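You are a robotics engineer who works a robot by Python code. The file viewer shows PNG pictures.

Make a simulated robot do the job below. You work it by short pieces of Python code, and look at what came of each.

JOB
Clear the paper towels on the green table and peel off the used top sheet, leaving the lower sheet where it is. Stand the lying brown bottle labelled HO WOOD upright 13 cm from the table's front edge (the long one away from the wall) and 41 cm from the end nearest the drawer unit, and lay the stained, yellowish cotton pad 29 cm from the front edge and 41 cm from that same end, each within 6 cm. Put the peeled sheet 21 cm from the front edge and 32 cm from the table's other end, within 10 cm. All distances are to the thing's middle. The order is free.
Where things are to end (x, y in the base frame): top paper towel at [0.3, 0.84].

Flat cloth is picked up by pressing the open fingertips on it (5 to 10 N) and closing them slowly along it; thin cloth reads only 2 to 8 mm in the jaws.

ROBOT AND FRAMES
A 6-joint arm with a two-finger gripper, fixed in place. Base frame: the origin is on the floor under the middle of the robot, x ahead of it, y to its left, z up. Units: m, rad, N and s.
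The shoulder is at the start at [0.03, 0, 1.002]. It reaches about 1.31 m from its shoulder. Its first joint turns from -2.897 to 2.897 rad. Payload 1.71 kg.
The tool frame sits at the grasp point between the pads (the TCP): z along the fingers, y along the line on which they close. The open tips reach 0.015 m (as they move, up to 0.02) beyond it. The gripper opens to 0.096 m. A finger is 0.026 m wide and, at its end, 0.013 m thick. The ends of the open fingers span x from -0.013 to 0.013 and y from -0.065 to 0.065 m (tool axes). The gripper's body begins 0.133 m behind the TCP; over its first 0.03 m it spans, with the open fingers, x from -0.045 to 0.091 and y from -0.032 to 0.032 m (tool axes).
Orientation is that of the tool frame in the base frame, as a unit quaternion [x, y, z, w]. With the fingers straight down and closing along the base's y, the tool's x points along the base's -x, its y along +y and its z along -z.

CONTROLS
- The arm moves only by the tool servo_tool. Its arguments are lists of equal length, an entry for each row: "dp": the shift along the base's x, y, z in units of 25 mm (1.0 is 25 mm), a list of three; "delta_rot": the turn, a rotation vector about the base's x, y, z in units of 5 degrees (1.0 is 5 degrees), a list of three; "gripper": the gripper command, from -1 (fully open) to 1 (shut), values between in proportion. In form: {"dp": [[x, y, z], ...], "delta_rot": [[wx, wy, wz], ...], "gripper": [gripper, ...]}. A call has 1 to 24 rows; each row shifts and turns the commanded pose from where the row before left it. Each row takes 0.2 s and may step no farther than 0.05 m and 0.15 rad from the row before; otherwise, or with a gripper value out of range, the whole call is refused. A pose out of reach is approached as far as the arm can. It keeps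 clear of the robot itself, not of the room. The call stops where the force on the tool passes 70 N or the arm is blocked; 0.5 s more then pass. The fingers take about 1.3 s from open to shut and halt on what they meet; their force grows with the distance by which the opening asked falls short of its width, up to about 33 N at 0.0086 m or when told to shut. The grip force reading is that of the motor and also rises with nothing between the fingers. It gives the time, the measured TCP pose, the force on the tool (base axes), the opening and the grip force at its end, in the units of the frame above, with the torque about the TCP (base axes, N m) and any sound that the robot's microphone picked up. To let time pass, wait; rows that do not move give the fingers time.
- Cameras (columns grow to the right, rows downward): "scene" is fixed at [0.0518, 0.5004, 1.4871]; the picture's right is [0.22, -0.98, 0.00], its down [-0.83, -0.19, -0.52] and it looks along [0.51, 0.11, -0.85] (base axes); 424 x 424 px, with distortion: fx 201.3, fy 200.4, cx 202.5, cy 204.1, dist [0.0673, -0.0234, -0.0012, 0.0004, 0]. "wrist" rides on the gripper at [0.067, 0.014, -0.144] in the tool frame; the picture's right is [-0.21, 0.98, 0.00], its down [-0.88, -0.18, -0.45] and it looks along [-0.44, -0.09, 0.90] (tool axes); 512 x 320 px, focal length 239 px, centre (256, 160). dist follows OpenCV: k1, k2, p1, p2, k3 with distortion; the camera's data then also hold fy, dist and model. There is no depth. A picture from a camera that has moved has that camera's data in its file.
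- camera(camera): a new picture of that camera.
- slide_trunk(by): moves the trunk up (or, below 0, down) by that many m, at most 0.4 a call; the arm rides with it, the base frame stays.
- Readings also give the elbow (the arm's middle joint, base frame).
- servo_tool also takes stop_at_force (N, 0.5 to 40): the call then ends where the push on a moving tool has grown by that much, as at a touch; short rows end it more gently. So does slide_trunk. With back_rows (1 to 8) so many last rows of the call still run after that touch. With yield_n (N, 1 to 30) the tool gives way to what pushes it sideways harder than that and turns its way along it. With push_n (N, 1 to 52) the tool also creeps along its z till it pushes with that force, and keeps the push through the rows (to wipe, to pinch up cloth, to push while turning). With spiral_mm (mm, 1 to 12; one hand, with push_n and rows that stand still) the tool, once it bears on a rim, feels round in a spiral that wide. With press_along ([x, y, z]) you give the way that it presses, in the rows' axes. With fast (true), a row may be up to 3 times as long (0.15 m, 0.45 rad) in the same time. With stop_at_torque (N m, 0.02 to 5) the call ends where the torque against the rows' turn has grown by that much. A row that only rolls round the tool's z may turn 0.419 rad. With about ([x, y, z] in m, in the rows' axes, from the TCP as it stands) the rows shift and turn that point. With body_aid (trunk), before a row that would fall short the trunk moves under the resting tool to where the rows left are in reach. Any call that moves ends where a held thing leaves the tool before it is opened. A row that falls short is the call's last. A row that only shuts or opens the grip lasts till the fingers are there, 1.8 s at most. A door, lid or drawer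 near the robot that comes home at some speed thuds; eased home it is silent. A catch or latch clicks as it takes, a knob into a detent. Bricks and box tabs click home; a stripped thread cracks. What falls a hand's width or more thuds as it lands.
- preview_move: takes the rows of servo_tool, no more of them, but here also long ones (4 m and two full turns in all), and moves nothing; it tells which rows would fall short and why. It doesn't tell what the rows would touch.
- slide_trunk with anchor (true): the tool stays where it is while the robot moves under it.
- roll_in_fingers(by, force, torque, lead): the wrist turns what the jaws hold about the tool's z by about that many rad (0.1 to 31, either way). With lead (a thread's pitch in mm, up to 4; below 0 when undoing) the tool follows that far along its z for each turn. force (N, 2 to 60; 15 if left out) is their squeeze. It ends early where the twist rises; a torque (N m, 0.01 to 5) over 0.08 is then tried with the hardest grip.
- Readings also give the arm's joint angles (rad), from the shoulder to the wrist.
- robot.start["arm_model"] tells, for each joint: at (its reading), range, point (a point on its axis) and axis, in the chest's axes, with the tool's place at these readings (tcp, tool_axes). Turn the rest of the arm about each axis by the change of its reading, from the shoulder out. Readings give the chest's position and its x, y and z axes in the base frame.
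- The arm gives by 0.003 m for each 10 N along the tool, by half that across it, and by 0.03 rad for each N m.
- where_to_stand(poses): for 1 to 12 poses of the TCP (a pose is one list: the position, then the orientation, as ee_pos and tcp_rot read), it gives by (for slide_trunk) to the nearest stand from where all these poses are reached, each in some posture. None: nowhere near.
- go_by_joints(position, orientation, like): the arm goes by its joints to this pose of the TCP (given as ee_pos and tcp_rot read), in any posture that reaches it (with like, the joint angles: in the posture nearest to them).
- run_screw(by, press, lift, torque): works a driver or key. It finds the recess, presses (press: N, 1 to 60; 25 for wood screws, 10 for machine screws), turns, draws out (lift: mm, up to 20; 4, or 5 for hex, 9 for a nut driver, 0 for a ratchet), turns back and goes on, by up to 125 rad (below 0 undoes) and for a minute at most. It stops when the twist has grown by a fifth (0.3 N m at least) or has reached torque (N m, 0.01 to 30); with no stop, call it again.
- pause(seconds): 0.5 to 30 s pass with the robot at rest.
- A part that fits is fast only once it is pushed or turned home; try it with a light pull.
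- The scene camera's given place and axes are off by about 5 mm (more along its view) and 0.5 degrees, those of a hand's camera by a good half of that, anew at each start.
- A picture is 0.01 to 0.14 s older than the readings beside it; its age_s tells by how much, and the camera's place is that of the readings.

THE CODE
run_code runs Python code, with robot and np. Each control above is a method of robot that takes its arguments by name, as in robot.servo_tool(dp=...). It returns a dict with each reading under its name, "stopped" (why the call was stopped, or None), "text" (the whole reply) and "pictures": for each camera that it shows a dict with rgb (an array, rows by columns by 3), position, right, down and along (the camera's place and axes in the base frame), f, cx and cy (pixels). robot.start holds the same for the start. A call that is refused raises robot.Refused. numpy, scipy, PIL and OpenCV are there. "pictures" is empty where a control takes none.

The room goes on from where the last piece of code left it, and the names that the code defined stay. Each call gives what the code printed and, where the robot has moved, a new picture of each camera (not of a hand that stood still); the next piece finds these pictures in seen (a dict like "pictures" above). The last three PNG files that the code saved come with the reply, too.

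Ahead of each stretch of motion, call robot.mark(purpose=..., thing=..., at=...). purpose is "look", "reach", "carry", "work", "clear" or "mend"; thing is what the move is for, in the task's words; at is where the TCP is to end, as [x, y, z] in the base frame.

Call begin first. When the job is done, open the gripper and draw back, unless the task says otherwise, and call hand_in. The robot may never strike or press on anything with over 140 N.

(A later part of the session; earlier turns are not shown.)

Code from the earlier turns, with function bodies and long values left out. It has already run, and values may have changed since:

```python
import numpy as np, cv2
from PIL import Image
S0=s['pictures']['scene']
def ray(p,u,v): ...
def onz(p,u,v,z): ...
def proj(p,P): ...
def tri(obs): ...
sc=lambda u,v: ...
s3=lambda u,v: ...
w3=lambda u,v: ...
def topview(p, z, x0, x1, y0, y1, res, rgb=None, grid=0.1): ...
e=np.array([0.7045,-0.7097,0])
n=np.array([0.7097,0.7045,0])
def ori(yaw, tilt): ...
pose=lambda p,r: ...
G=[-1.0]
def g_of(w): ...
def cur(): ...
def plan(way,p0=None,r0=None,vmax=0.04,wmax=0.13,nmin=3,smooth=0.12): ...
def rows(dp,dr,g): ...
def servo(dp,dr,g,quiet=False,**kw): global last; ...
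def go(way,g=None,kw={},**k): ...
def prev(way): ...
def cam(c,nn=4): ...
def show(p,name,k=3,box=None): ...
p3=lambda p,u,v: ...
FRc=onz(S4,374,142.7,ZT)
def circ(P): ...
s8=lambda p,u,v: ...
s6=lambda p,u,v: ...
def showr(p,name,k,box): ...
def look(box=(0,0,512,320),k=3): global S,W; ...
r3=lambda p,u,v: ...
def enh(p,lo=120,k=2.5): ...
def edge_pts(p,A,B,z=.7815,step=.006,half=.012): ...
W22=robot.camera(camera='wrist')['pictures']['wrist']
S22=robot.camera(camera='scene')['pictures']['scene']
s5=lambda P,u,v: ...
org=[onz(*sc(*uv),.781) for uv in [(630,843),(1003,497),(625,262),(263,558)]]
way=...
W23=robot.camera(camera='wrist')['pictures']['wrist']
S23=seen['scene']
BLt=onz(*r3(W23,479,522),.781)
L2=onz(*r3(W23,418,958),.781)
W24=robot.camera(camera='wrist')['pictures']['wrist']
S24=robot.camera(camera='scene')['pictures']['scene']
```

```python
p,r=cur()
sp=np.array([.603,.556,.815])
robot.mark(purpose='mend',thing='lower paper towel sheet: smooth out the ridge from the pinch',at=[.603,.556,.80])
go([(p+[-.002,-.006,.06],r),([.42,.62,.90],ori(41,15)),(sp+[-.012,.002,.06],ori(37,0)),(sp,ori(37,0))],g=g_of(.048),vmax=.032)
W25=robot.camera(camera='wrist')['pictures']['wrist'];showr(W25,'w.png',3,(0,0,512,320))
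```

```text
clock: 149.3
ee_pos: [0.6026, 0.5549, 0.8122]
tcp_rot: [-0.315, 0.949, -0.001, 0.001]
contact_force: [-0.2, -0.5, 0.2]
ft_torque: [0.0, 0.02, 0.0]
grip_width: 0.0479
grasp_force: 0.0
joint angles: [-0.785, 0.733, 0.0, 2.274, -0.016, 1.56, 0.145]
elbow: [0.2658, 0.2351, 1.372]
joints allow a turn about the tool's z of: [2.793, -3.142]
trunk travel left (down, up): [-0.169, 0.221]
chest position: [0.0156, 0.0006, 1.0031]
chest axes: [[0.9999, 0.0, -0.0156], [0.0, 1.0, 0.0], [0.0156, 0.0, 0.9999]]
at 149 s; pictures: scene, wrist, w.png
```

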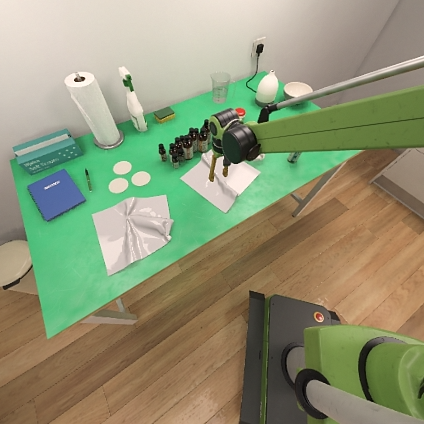

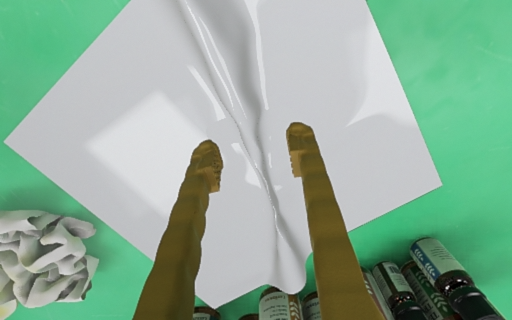

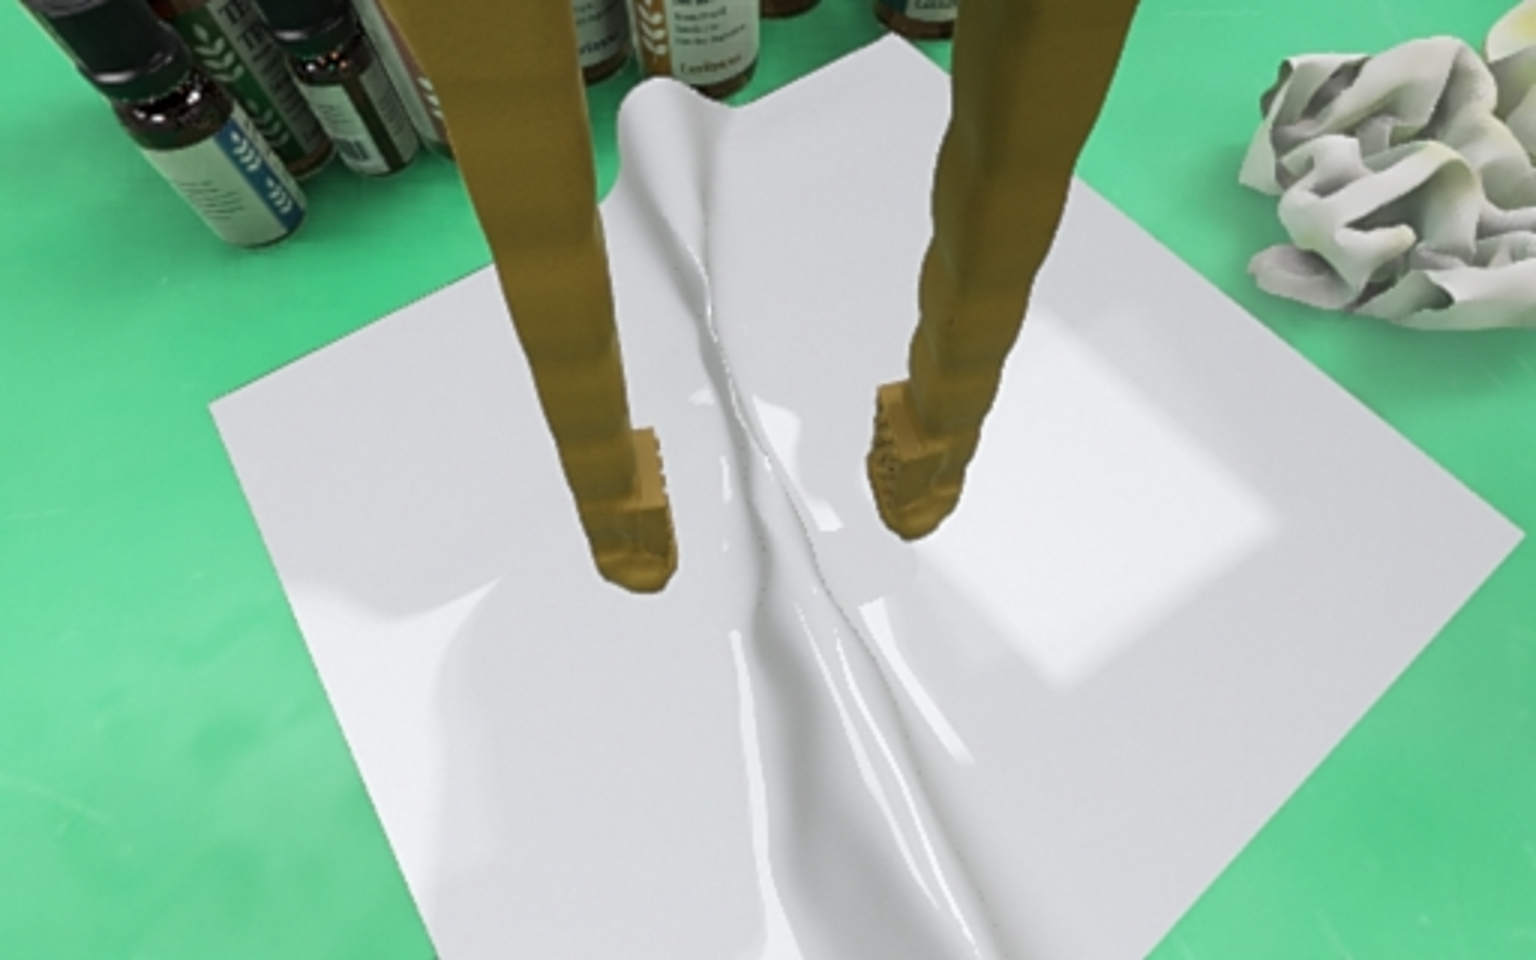

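```python
servo(np.array([[0,0,-.003]]*3+[[0,0,-.0015]]*6),np.zeros((9,3)),G[0],stop_at_force=3)
lf=np.array([-np.sin(np.radians(34)),np.cos(np.radians(34)),0])
ws=[.048,.048]+list(np.linspace(.0525,.084,8))+[.084]
dp=[np.zeros(3)]*2+[lf*.002]*8+[np.zeros(3)]
servo(np.array(dp),np.zeros((len(dp),3)),[g_of(w) for w in ws],push_n=3.5)
W26=robot.camera(camera='wrist')['pictures']['wrist'];showr(W26,'w.png',3,(0,0,512,320))
S26=robot.camera(camera='scene')['pictures']['scene'];show(S26,'s.png',8,(140,110,290,230))
```

```text
clock: 151.2
ee_pos: [0.6024, 0.5557, 0.8006]
tcp_rot: [-0.315, 0.949, -0.001, 0.001]
contact_force: [-0.5, 0.5, 0.3]
ft_torque: [-0.04, 0.0, 0.02]
grip_width: 0.0479
grasp_force: 0.0
joint angles: [-0.785, 0.75, 0.0, 2.295, -0.014, 1.56, 0.143]
elbow: [0.2707, 0.2399, 1.3672]
joints allow a turn about the tool's z of: [2.793, -3.142]
trunk travel left (down, up): [-0.169, 0.221]
chest position: [0.0157, 0.0006, 1.0031]
chest axes: [[0.9999, 0.0, -0.0157], [0.0, 1.0, -0.0001], [0.0157, 0.0001, 0.9999]]
stopped in row 7: the force on the tool changed by as much as was asked; the commanded pose now lies on the row's line, as far along as the tool got
clock: 153.7
ee_pos: [0.5927, 0.5698, 0.7981]
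tcp_rot: [-0.316, 0.949, 0.0, -0.002]
contact_force: [1.6, -0.8, 3.0]
ft_torque: [-0.02, -0.04, 0.0]
grip_width: 0.0845
grasp_force: 0.7
joint angles: [-0.805, 0.761, 0.0, 2.293, -0.01, 1.564, 0.162]
elbow: [0.2672, 0.2513, 1.3638]
joints allow a turn about the tool's z of: [2.793, -3.142]
trunk travel left (down, up): [-0.169, 0.221]
chest position: [0.0156, 0.0006, 1.0031]
chest axes: [[0.9999, 0.0, -0.0156], [0.0, 1.0, -0.0001], [0.0156, 0.0001, 0.9999]]
at 154 s; pictures: scene, wrist, w.png, s.png
```

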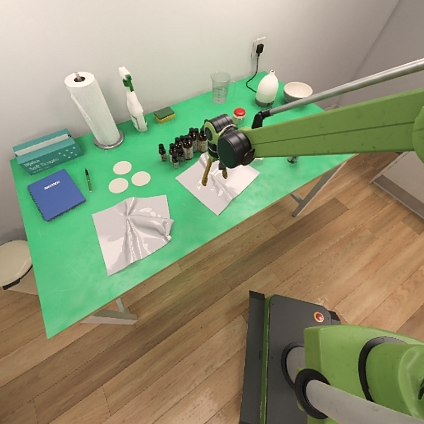

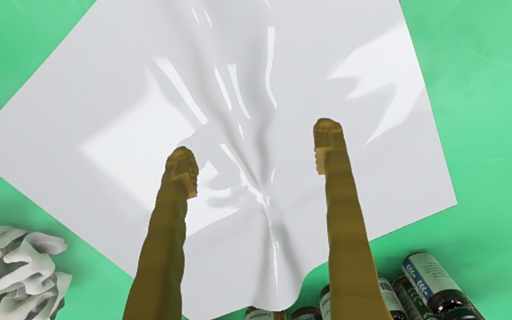

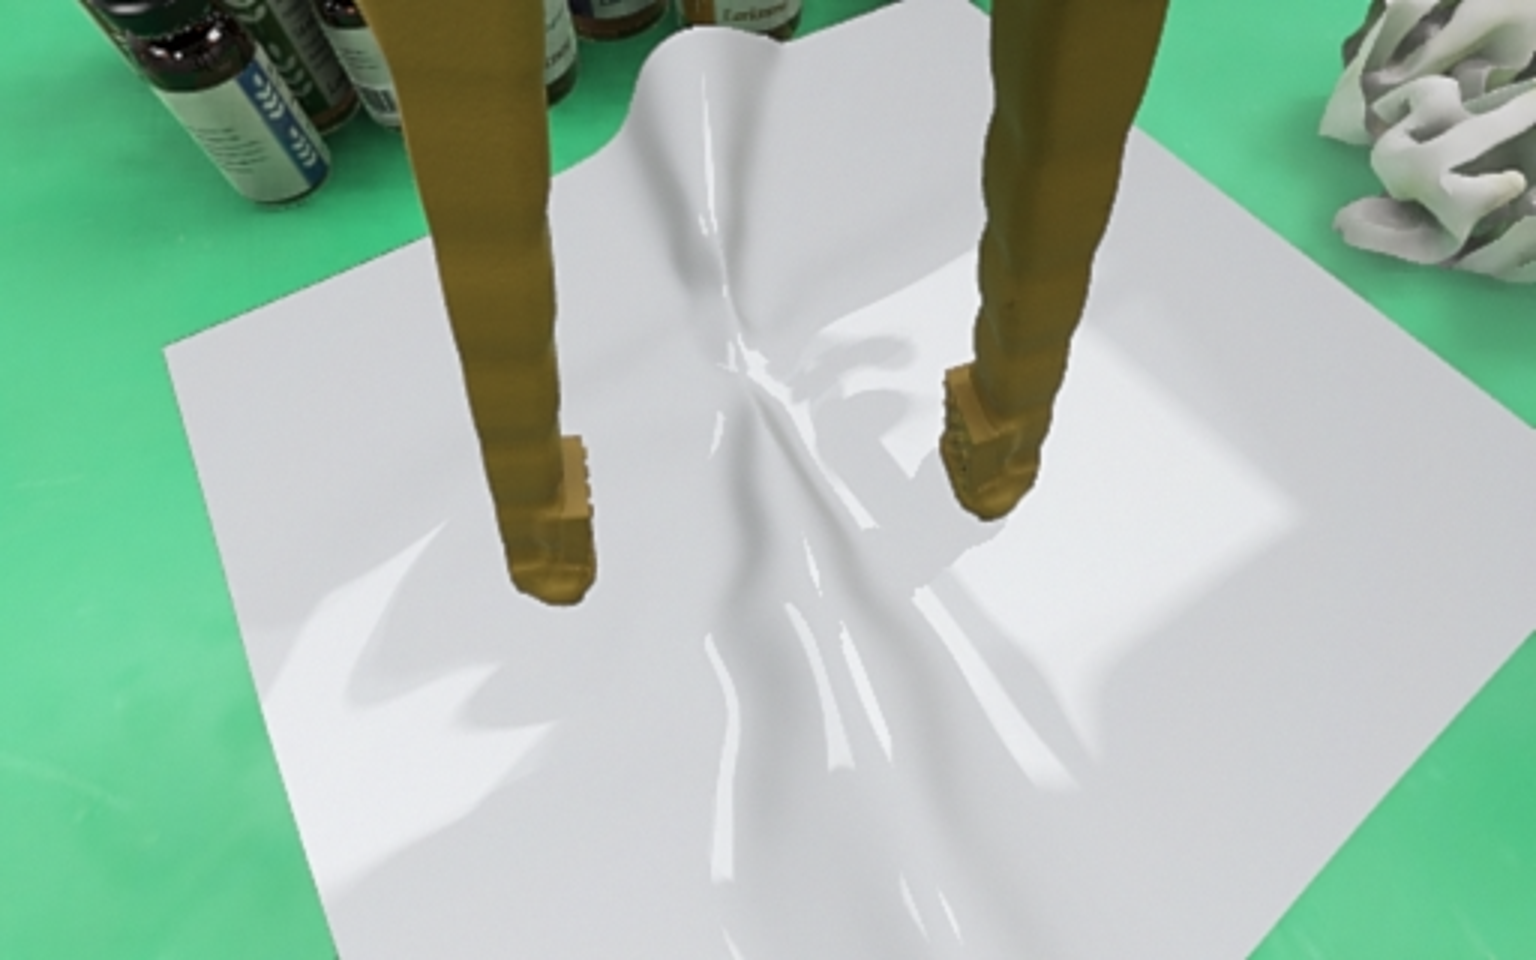

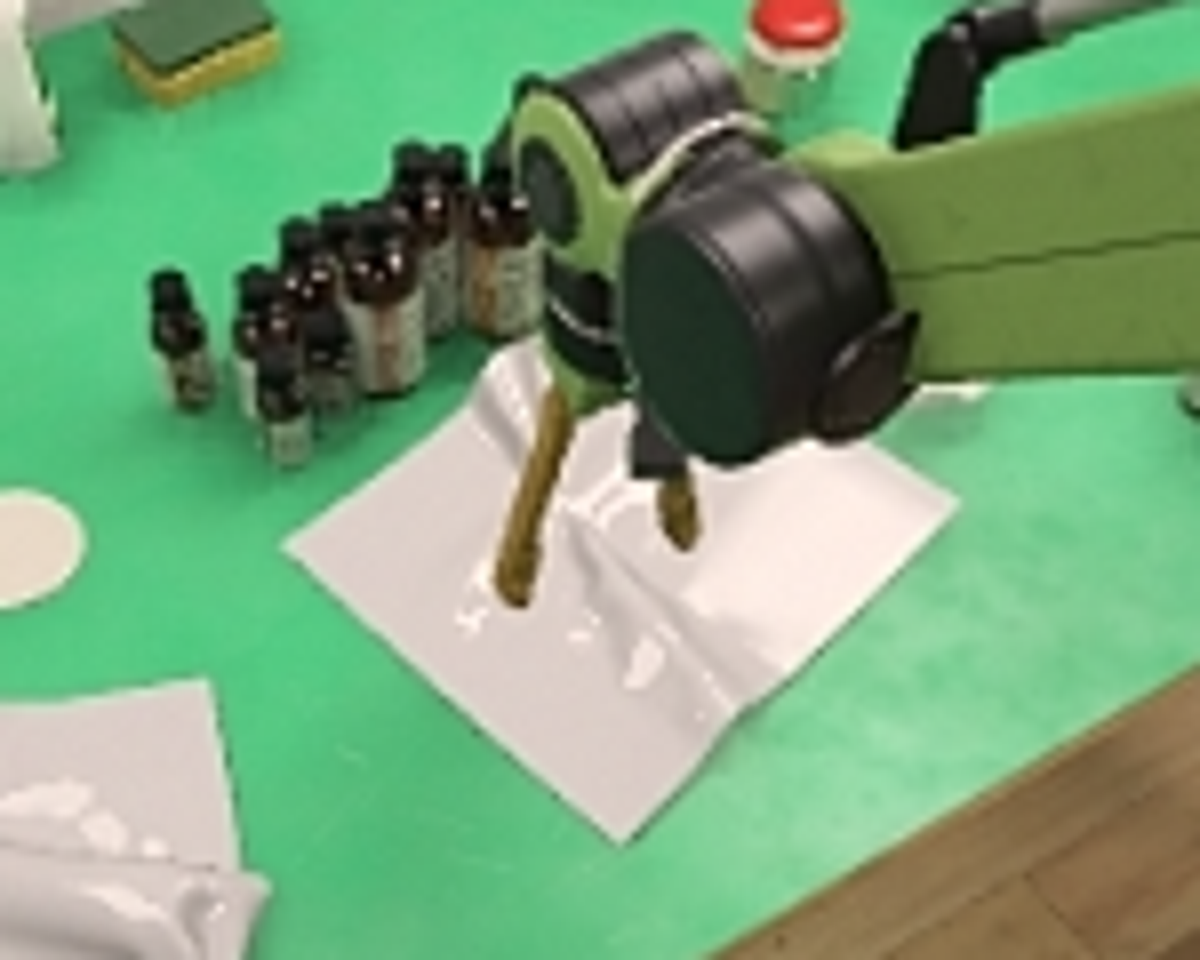

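```python
p,r=cur()
end=[.47,.36,1.03]
robot.mark(purpose='clear',thing='lower paper towel sheet',at=end)
go([(p+[-.002,-.003,.06],r),(end,r)],g=-1,vmax=.03)
W27=cam('wrist',2);showr(W27,'w.png',3,(0,0,512,320))
S27=cam('scene',3);show(S27,'s.png',4,(0,40,400,340))
Image.fromarray(topview(S27,0.781,0.0,1.05,0.1,1.15,0.001,None,0.1)).save('top2.png')
```

```text
clock: 157.4
ee_pos: [0.4708, 0.3584, 1.0259]
tcp_rot: [-0.316, 0.949, 0.001, -0.002]
contact_force: [-0.7, 0.2, -0.2]
ft_torque: [0.0, 0.01, 0.02]
grip_width: 0.0957
grasp_force: 0.1
joint angles: [-0.705, 0.089, 0.0, 2.049, -0.009, 1.562, 0.065]
elbow: [0.0628, 0.0265, 1.5019]
joints allow a turn about the tool's z of: [2.967, -2.967]
trunk travel left (down, up): [-0.169, 0.221]
chest position: [0.0155, 0.0006, 1.0031]
chest axes: [[0.9999, 0.0, -0.0156], [0.0, 1.0, 0.0], [0.0156, 0.0, 0.9999]]
at 157 s; pictures: scene, wrist, w.png, s.png, top2.png
```

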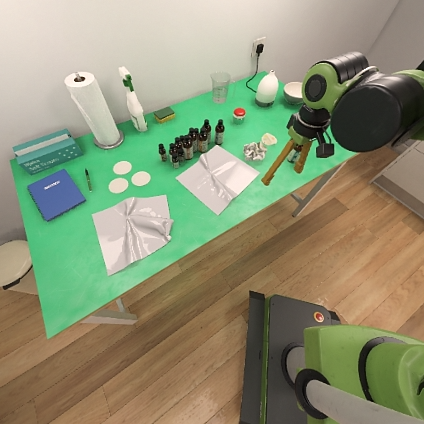

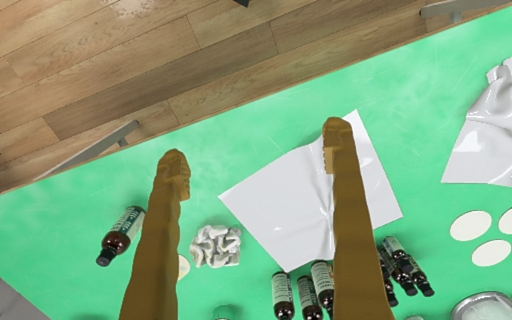

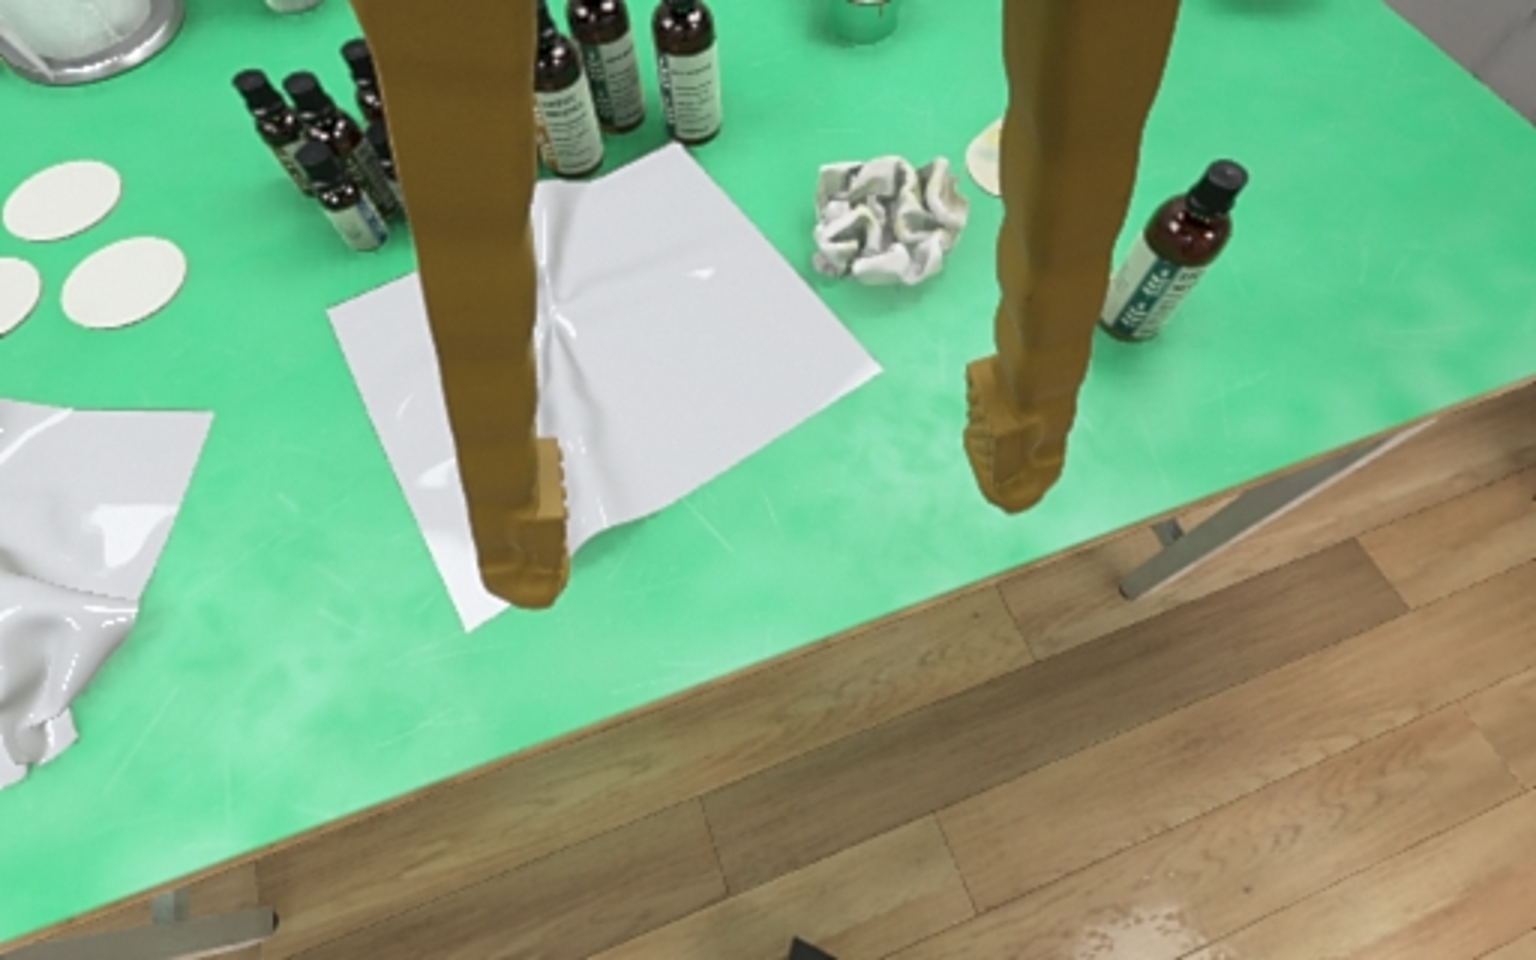

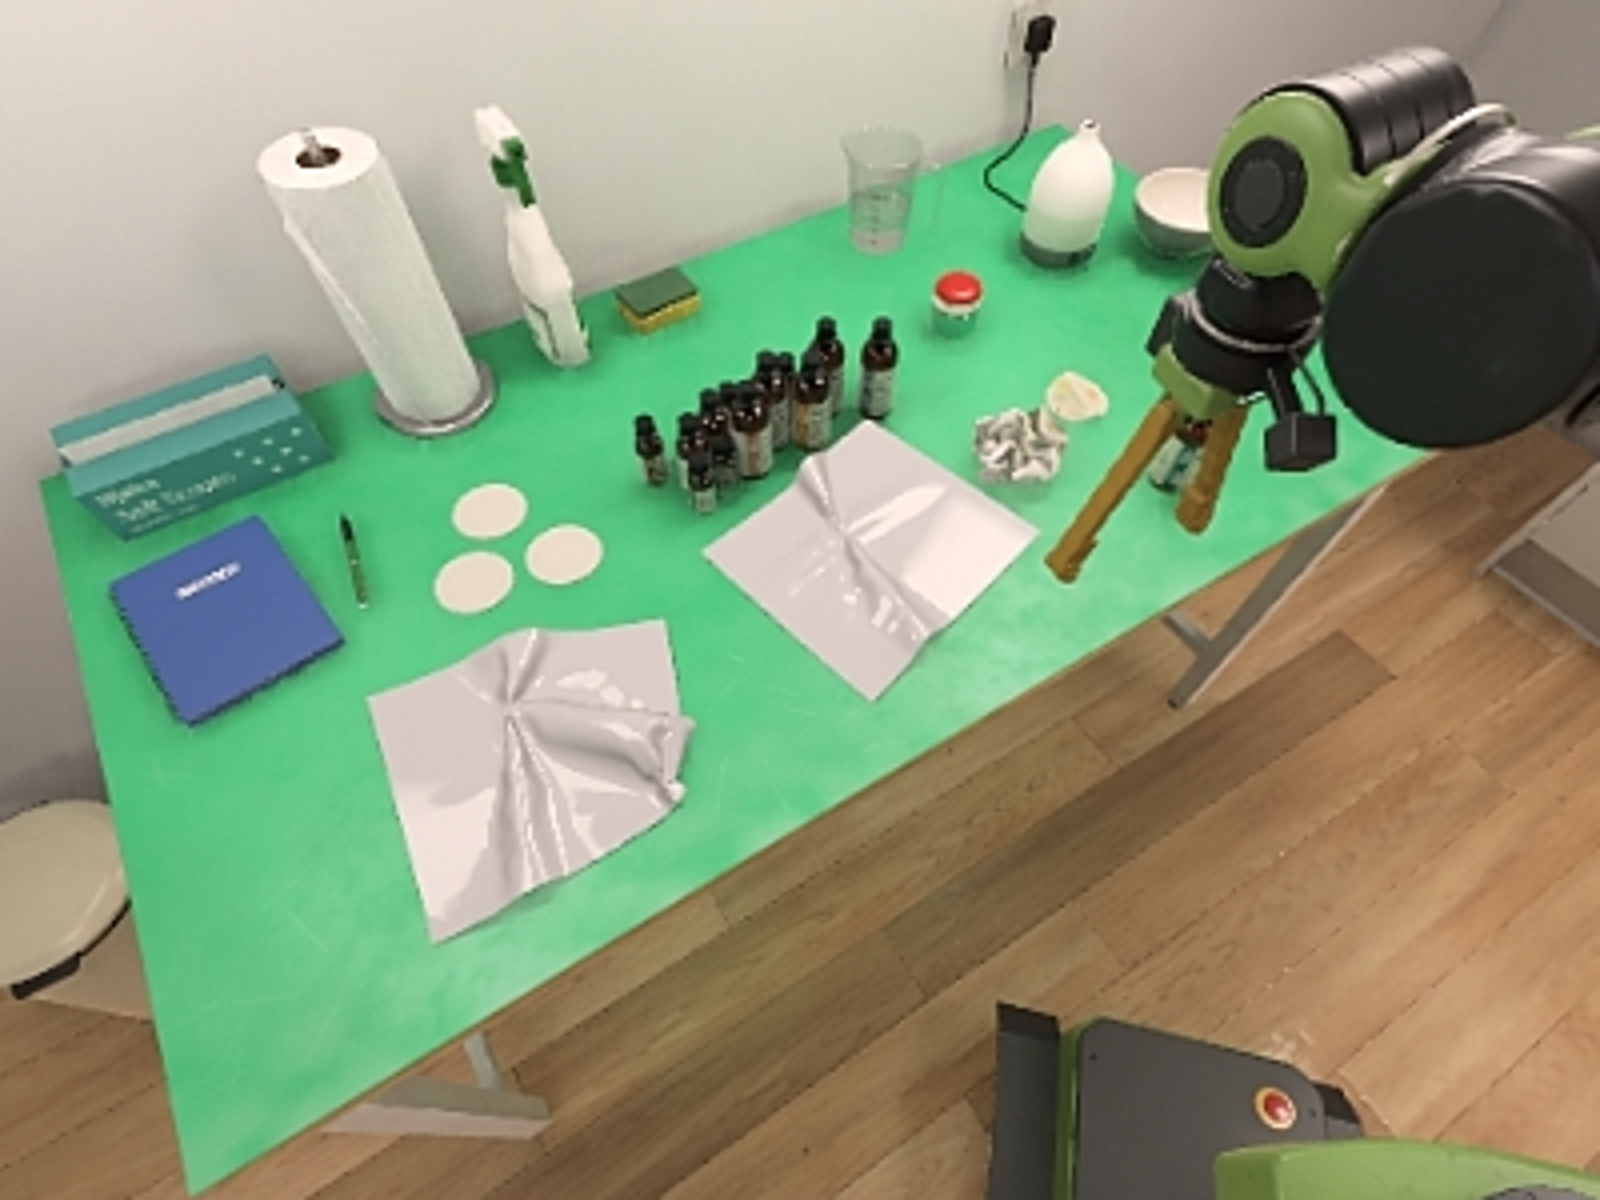

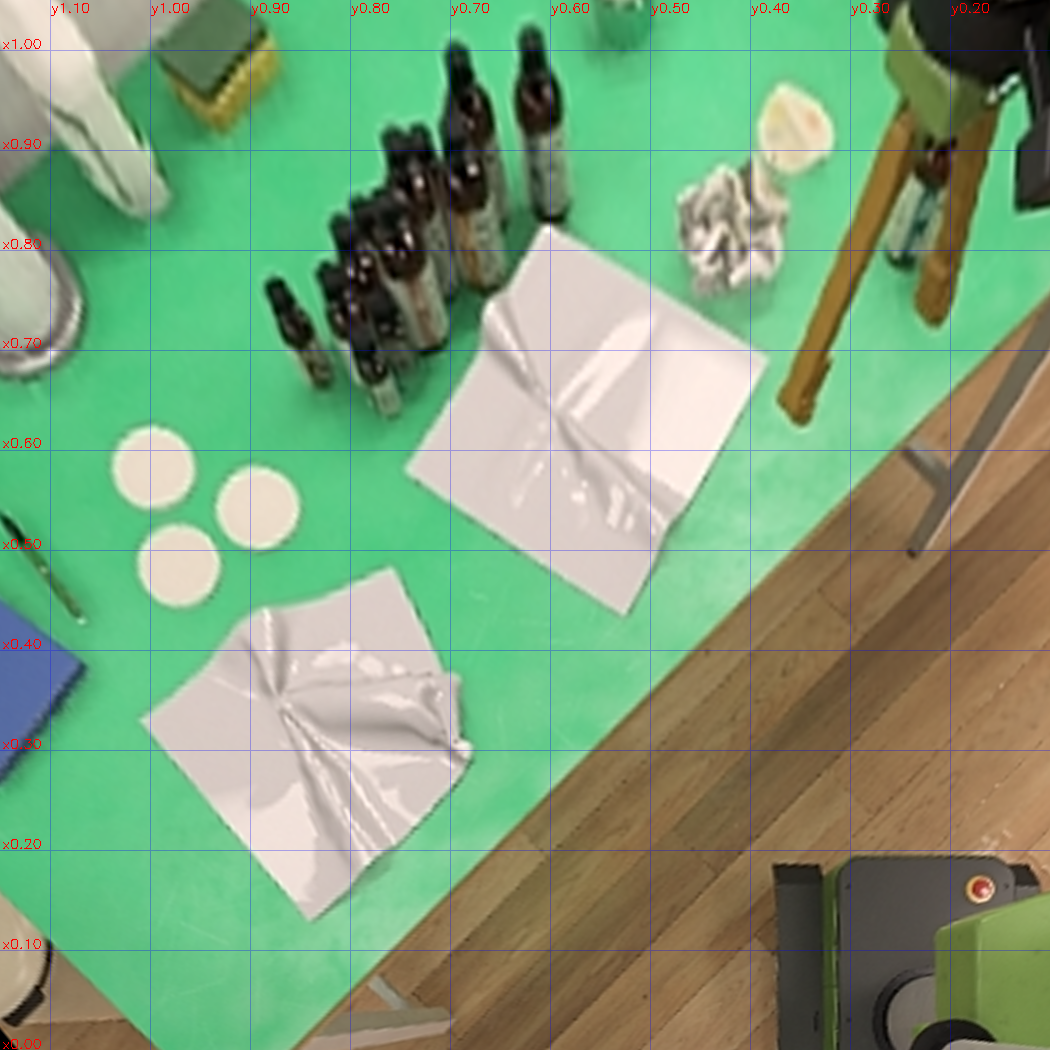

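```python
FLs=np.array([-.0645,.9257,0])
cap=tri([r3(W27,1229,173),(S22,1115/5+80-.5,546/5+30-.5)]);print('cap',cap)
b=onz(S22,1062/5+80-.5,648/5+30-.5,.78);print('bottle base',b,'front',(b-FRc)@n,'end',(FRc-b)@e)
q=onz(S27,1077/4-.5,397/4+40-.5,.788);print('pad',q,'front',(q-FRc)@n,'end',(FRc-q)@e)
T=topview(S27,0.785,0.0,1.05,0.1,1.15,0.001,None,0).astype(int)
m=((T[...,0]>140)&(T[...,0]>=T[...,1])&(T[...,2]>135)).astype(np.uint8)
nl,lab,st,ce=cv2.connectedComponentsWithStats(m)
for nm,(x,y) in (('top',(.3,.85)),('lower',(.68,.52))):
    c=ce[lab[int((1.05-x)*1000),int((1.15-y)*1000)]];X=np.array([1.05-c[1]/1000,1.15-c[0]/1000,0]);print(nm,X,'front',(X-FLs)@n,'left end',(X-FLs)@e)
T=topview(S0,0.781,0.0,1.05,0.1,1.15,0.001,None,0)
print('start stack middle',np.mean(org,0))
```

```text
cap (array([0.853 , 0.2273, 0.8615]), [0.0010987937990123418, 0.001098793799012155])
bottle base [0.8046 0.2422 0.78  ] front 0.1319946909231769 end 0.39904847781811964
pad [0.9126 0.3568 0.788 ] front 0.2893528473737519 end 0.4043041453344422
top [0.3129 0.8277 0.    ] front 0.1987854131342845 left end 0.3353796766818651
lower [0.6293 0.5626 0.    ] front 0.23653471479536806 left end 0.7464885510092525
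start stack middle [0.6366 0.5593 0.781 ]
at 157 s; pictures: none, as the robot has not moved
```

Request:
hand_in()

```text
Handed in.
```

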